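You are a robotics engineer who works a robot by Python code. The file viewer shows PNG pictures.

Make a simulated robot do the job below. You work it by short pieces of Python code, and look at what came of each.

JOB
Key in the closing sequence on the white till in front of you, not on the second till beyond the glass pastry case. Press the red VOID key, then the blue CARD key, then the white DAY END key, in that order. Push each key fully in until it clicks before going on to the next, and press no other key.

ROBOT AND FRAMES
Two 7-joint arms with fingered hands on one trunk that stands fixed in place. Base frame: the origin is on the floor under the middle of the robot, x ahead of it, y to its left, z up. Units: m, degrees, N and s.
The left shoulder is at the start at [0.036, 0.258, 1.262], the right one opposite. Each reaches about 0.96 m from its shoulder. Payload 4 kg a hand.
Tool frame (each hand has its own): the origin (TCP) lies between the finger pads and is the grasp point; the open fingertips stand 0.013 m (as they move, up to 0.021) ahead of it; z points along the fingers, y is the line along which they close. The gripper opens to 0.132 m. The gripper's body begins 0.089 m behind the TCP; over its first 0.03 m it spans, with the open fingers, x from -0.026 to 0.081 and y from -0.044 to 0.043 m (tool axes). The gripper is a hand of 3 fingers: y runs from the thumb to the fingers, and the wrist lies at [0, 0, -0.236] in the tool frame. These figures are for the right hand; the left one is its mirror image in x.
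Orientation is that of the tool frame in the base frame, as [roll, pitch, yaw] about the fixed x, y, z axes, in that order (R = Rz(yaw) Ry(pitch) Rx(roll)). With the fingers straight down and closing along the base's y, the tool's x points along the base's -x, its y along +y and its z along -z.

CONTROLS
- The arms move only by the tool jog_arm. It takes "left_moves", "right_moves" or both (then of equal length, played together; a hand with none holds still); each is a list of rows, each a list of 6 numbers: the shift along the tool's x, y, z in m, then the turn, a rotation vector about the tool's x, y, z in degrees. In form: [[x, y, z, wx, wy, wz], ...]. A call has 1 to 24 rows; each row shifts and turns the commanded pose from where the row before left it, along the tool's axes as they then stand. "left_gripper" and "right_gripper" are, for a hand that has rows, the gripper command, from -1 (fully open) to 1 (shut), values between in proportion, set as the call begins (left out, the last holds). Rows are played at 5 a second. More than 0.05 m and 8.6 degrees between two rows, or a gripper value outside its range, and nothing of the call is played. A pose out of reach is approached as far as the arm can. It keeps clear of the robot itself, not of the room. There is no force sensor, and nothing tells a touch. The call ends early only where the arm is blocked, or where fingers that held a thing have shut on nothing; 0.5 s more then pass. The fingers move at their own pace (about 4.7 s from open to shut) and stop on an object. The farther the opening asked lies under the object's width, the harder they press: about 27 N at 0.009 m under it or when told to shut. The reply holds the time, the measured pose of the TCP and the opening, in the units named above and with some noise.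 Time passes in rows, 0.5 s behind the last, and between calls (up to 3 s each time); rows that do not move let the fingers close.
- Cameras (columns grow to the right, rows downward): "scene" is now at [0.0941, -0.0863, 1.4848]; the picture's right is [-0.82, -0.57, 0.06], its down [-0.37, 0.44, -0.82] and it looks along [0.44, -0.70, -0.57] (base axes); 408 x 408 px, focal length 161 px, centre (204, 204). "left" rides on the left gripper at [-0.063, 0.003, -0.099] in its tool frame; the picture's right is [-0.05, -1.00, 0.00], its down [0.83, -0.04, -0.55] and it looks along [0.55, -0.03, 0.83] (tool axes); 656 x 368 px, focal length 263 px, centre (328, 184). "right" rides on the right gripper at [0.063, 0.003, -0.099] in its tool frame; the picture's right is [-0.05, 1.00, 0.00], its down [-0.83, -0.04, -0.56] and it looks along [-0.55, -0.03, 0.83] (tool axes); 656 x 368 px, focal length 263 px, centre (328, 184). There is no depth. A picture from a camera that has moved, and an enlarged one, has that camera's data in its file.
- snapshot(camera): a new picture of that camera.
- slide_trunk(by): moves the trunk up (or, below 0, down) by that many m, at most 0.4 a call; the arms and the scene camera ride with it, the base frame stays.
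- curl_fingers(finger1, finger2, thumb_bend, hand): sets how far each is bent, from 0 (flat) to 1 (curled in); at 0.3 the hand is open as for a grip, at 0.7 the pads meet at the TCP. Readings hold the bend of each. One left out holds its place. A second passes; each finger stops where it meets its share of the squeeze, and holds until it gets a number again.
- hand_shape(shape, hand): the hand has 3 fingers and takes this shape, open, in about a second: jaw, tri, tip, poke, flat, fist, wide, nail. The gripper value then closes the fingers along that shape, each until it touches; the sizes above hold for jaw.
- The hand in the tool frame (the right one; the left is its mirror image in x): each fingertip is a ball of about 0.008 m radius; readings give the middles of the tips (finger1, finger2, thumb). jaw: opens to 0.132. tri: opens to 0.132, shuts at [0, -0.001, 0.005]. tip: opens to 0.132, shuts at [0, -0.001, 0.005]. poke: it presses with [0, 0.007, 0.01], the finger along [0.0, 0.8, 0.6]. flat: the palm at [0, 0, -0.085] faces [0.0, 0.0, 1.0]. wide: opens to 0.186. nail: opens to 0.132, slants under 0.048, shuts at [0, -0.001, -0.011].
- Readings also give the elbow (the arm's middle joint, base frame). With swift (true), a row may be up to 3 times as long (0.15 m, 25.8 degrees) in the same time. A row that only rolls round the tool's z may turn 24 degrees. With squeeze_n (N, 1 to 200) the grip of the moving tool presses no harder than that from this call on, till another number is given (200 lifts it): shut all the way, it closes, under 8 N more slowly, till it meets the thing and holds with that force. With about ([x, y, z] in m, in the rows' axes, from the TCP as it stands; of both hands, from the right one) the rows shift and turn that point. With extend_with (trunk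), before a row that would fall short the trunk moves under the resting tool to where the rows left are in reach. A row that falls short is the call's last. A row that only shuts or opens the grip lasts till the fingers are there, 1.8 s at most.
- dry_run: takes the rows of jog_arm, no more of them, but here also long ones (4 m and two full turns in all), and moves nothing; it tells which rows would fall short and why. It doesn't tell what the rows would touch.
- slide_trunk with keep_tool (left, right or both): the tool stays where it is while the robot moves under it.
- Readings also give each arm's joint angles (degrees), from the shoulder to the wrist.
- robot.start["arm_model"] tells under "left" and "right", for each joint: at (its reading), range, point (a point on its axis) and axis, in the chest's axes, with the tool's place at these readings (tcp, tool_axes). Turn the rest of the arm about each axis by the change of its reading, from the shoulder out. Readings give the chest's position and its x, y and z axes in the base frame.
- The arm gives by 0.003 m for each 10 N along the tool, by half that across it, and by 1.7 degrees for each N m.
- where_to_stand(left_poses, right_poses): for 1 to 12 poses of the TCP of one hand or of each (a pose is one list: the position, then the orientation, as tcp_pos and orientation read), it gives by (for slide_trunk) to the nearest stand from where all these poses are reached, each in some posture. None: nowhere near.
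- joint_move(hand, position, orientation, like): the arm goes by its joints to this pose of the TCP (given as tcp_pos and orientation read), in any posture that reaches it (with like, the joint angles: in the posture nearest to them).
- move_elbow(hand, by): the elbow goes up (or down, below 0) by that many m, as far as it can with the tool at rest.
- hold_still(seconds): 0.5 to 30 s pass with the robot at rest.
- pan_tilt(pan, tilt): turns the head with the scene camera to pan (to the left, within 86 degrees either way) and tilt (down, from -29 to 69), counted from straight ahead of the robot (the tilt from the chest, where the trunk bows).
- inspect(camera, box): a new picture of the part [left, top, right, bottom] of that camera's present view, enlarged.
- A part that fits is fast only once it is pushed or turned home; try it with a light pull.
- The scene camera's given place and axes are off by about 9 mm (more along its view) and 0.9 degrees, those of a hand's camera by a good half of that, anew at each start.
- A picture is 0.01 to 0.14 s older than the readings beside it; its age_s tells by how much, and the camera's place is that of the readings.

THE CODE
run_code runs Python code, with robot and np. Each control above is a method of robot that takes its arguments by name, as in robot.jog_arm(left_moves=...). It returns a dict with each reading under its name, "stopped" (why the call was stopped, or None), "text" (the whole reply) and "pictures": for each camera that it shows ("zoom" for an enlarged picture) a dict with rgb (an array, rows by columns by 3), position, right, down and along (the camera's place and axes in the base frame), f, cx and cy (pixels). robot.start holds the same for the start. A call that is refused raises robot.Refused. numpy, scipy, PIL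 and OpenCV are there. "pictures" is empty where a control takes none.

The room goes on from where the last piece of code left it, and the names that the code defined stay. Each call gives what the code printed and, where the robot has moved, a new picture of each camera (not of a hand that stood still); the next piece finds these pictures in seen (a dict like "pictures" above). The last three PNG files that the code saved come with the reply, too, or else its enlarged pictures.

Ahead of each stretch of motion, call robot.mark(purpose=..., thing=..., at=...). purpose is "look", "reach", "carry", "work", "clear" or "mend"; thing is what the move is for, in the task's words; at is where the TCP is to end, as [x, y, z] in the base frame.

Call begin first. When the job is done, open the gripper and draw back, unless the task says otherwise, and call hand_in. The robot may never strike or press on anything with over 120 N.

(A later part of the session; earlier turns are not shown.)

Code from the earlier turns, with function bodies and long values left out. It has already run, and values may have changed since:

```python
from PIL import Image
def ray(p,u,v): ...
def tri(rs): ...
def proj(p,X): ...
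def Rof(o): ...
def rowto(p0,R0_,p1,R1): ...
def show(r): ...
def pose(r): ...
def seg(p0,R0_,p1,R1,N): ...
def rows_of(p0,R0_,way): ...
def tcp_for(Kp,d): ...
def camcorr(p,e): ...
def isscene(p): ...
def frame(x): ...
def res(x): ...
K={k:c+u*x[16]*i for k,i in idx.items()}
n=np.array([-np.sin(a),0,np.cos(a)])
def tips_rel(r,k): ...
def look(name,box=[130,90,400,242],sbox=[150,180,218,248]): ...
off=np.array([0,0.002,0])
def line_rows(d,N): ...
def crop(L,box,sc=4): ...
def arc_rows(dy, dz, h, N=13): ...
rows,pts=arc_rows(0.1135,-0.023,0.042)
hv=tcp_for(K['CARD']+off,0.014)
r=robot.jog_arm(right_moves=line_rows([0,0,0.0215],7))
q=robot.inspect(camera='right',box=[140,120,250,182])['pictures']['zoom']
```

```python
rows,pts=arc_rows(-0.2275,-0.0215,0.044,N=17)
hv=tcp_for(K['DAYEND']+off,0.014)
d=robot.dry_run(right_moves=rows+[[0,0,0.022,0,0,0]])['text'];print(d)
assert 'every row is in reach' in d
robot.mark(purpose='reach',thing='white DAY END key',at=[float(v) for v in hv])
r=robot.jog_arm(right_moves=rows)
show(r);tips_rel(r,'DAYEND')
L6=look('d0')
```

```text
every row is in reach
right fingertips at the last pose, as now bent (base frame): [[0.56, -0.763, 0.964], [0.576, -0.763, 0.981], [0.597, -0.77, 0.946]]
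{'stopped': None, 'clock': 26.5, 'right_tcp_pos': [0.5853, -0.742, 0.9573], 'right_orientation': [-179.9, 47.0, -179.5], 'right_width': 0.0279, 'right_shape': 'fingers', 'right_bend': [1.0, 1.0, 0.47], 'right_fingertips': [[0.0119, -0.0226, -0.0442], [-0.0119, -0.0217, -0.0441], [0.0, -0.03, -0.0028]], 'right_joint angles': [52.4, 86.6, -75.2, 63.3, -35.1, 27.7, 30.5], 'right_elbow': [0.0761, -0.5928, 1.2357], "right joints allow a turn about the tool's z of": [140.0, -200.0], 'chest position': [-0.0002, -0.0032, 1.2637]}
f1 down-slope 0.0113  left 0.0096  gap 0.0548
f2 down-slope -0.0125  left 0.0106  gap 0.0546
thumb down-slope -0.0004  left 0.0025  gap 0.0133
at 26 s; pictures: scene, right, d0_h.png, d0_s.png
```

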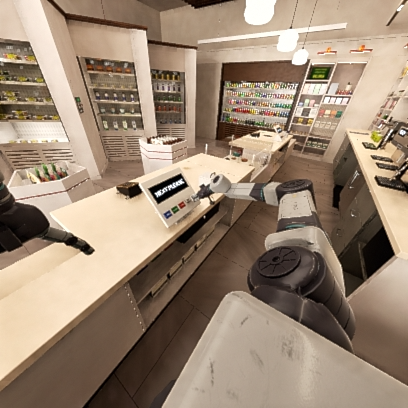

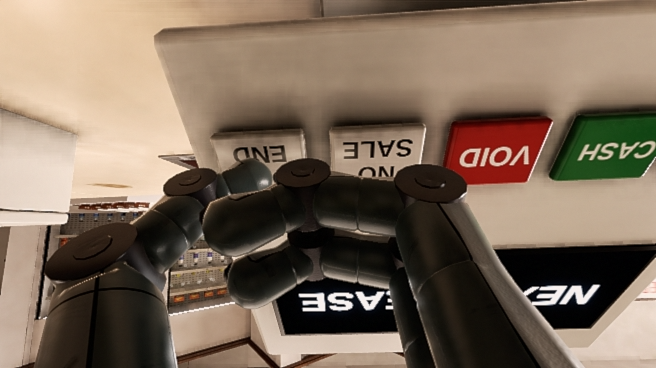

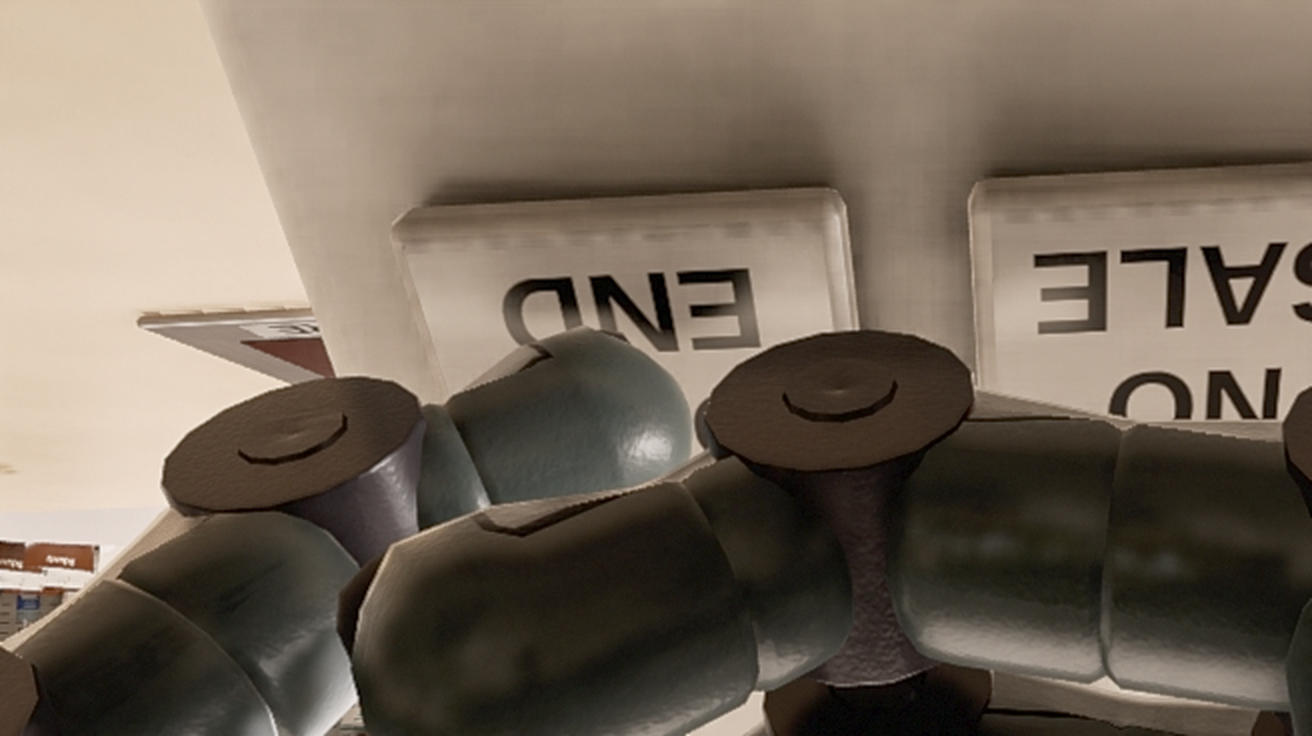

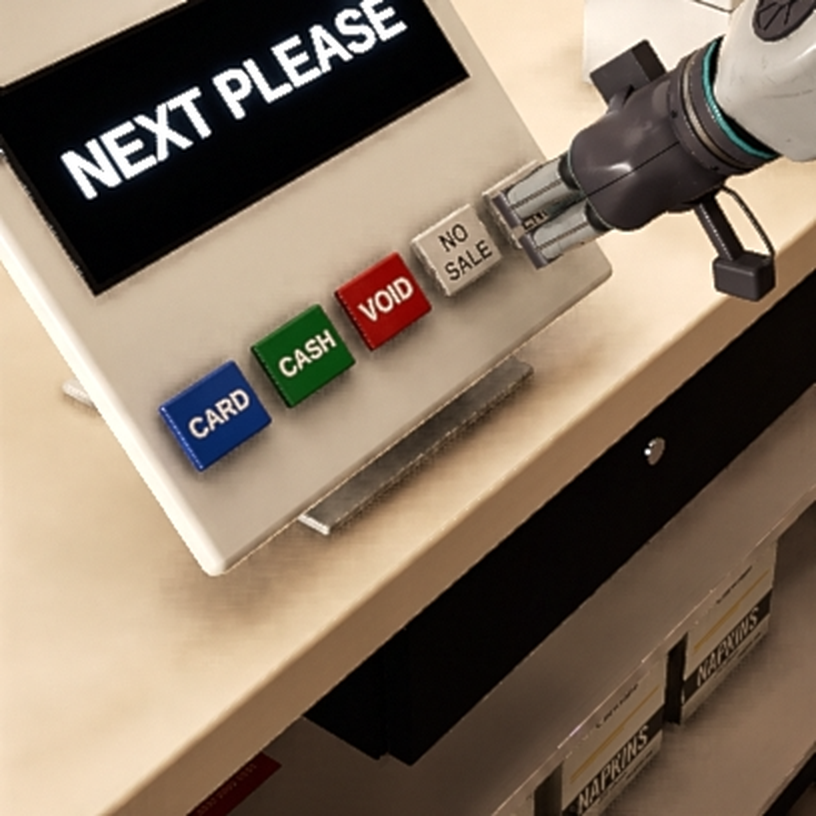

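```python
robot.mark(purpose='work',thing='white DAY END key',at=[float(v) for v in tcp_for(K['DAYEND']+off,-0.008)])
r=robot.jog_arm(right_moves=line_rows([0,0,0.021],7))
show(r);tips_rel(r,'DAYEND')
L7=look('d1')
q=robot.inspect(camera='right',box=[265,110,375,172])['pictures']['zoom']
Image.fromarray(((q['rgb']/255.)**0.7*255).astype(np.uint8)).resize((1312,736),Image.LANCZOS).save('c2.png')
```

```text
{'stopped': None, 'clock': 28.1, 'right_tcp_pos': [0.5963, -0.7434, 0.9477], 'right_orientation': [-179.3, 47.3, -179.5], 'right_width': 0.0261, 'right_shape': 'fingers', 'right_bend': [1.0, 1.0, 0.5], 'right_fingertips': [[0.0119, -0.0226, -0.0442], [-0.0119, -0.0217, -0.0441], [-0.0006, -0.0295, -0.0046]], 'right_joint angles': [52.7, 83.3, -75.0, 59.4, -35.7, 27.9, 30.1], 'right_elbow': [0.094, -0.5911, 1.2203], "right joints allow a turn about the tool's z of": [140.0, -200.0], 'chest position': [-0.0013, -0.0023, 1.264]}
f1 down-slope 0.0112  left 0.0086  gap 0.0404
f2 down-slope -0.0126  left 0.0097  gap 0.0403
thumb down-slope -0.0014  left 0.0016  gap 0.0008
at 28 s; pictures: scene, right, d1_h.png, d1_s.png, c2.png
```

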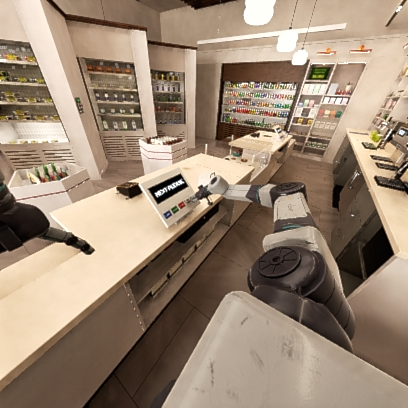

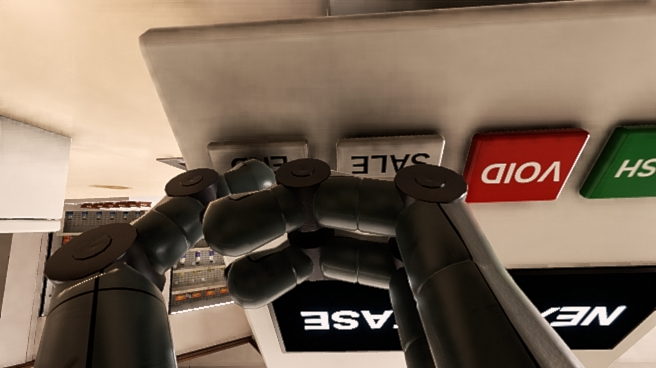

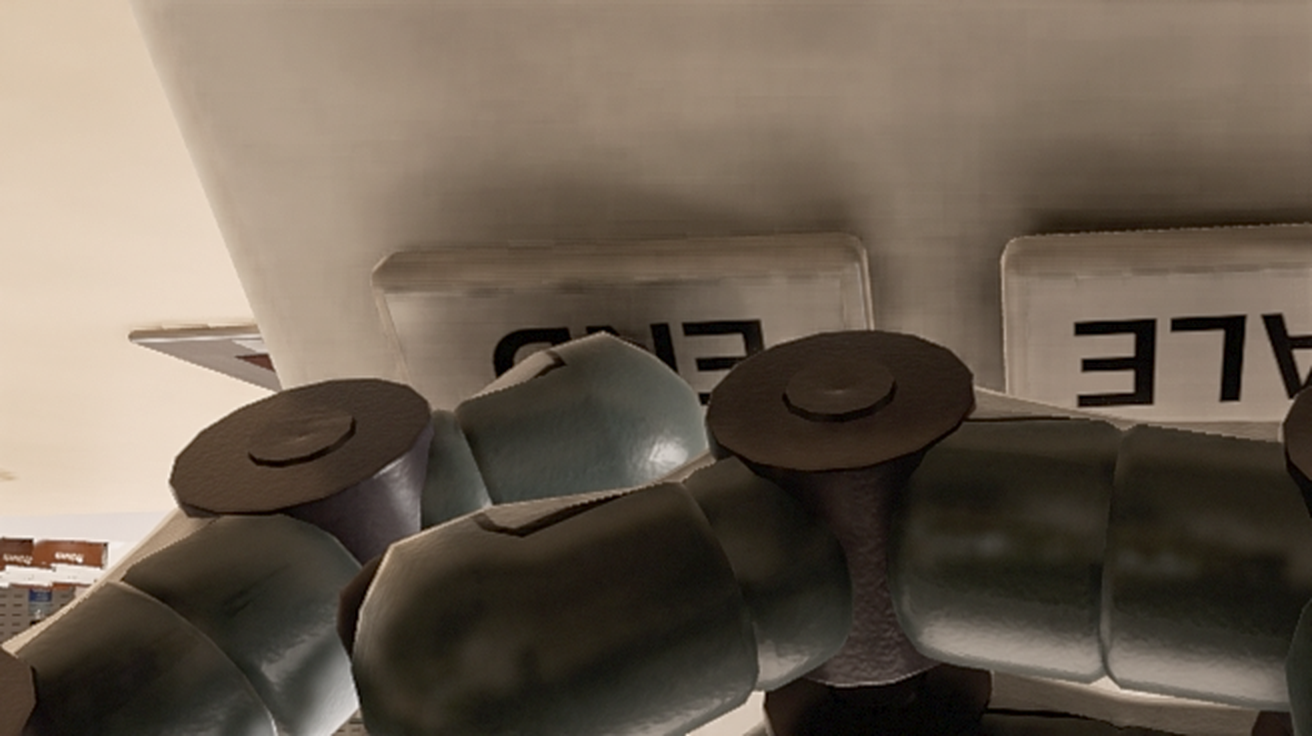

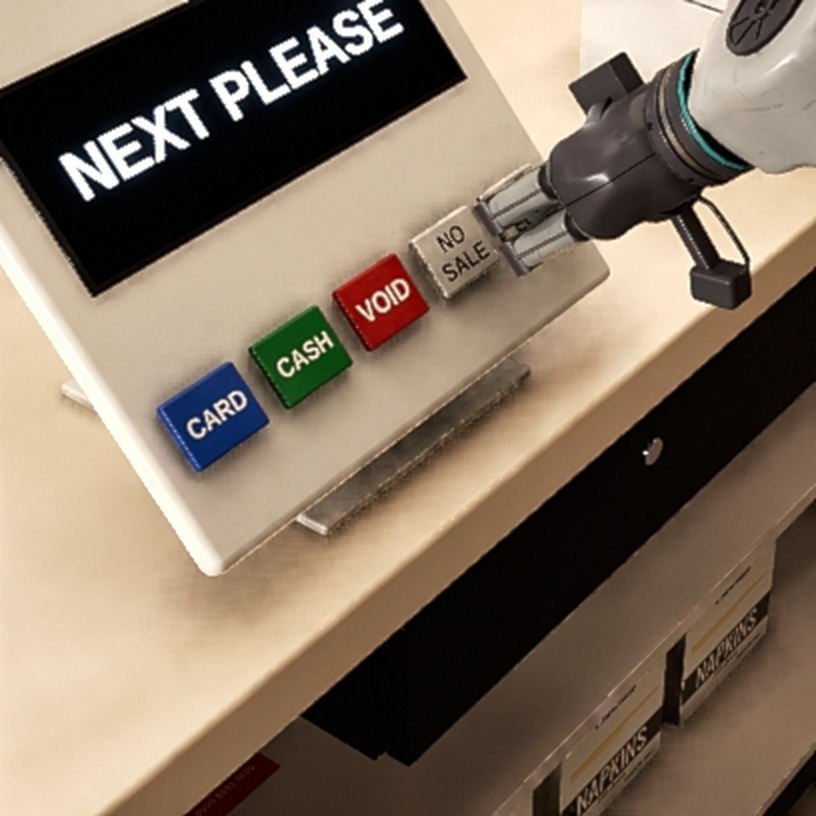

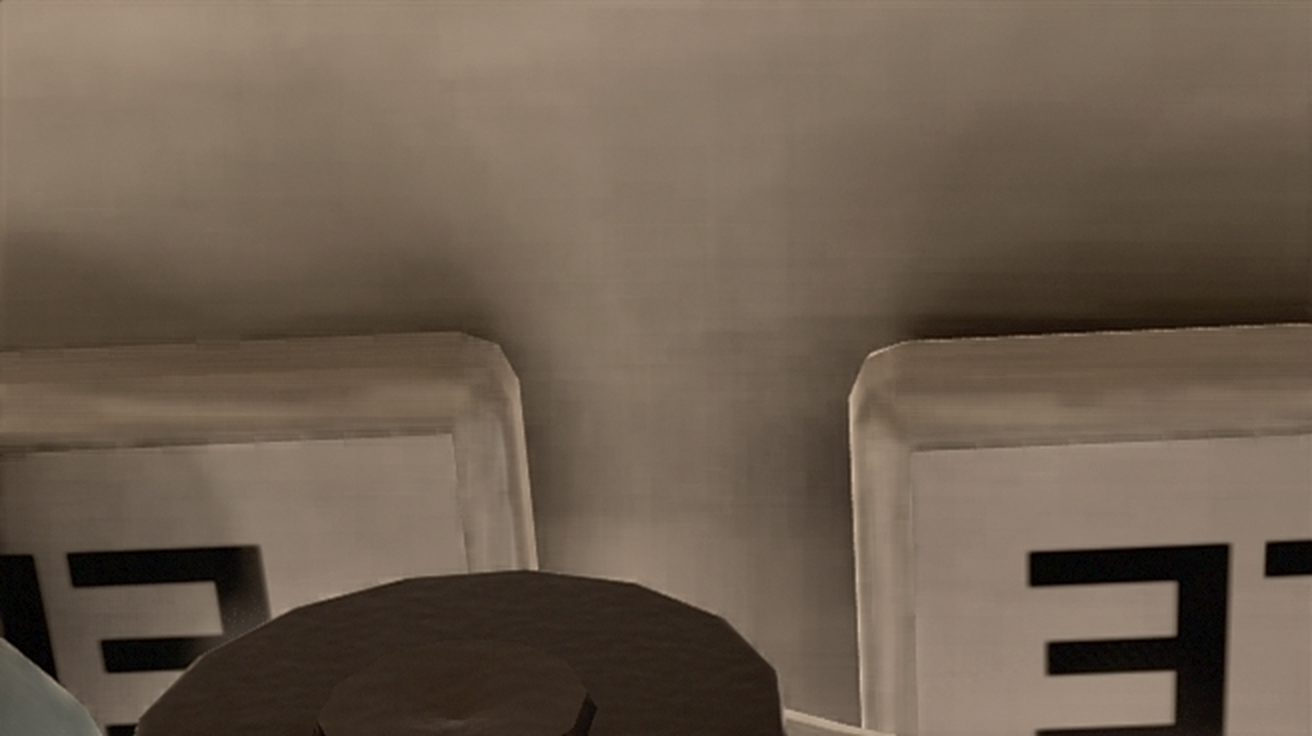

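```python
p0,Rc=pose(r)
robot.mark(purpose='clear',thing='white till',at=[float(v) for v in p0+n*0.165])
print(robot.dry_run(right_moves=[[0,0,-0.17,0,0,0]])['text'])
r=robot.jog_arm(right_moves=line_rows([0,0,-0.06],4))
assert r['stopped'] is None
r=robot.jog_arm(right_moves=line_rows([0,0,-0.11],9),right_gripper=-1)
show(r)
sc=robot.inspect(camera='scene',box=[105,140,245,280])['pictures']['zoom']
Image.fromarray(sc['rgb']).resize((816,816),Image.LANCZOS).save('end.png')
```

```text
every row is in reach
right fingertips at the last pose, as now bent (base frame): [[0.434, -0.764, 1.08], [0.45, -0.764, 1.098], [0.471, -0.77, 1.062]]
{'stopped': None, 'clock': 31.6, 'right_tcp_pos': [0.4738, -0.742, 1.0582], 'right_orientation': [-179.8, 47.0, -179.5], 'right_width': 0.1319, 'right_shape': 'jaw', 'right_bend': [0.3, 0.3, 0.29], 'right_fingertips': [[0.0127, 0.075, 0.0046], [-0.0123, 0.074, 0.0059], [0.0, -0.0749, 0.0041]], 'right_joint angles': [53.1, 110.9, -77.3, 85.6, -28.4, 29.1, 29.5], 'right_elbow': [-0.0312, -0.5863, 1.3269], "right joints allow a turn about the tool's z of": [210.0, -220.0], 'chest position': [-0.0018, -0.0031, 1.2646]}
at 32 s; pictures: scene, right, end.png
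```

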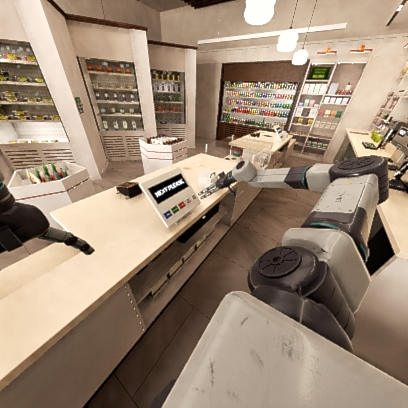

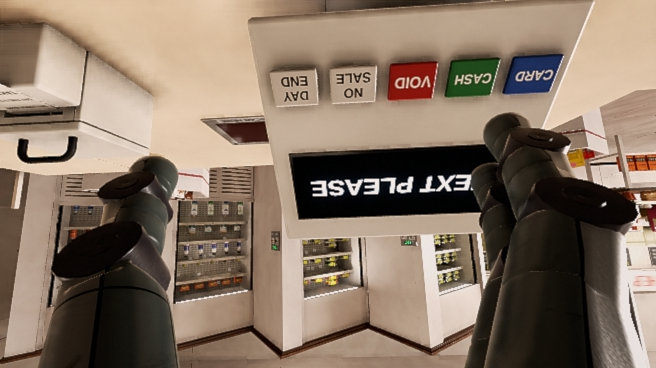

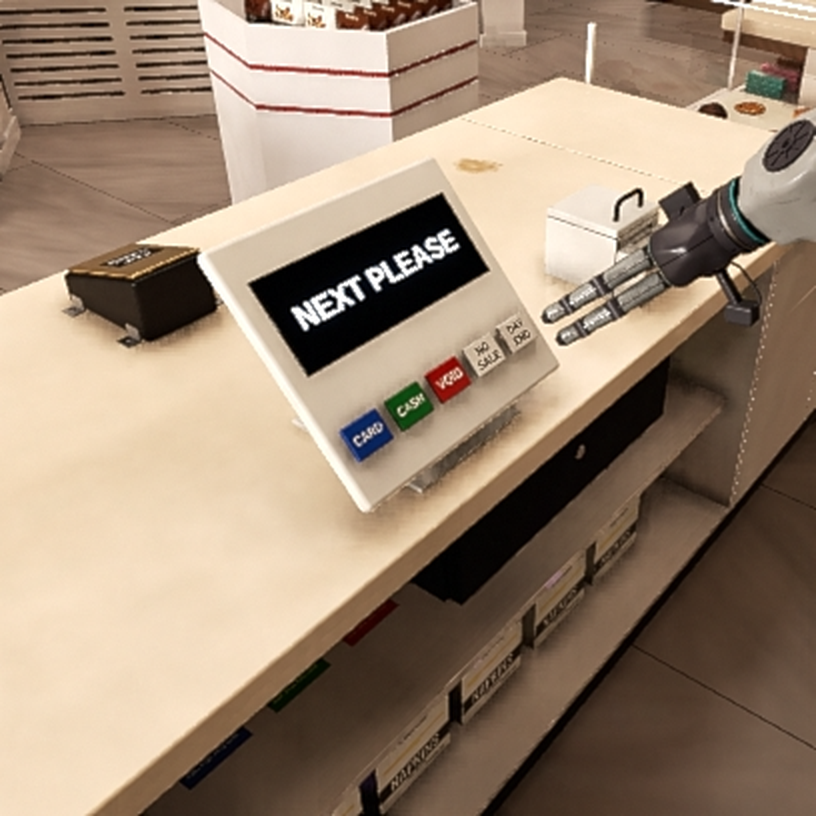

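Request:
hand_in()

```text
Handed in.
```

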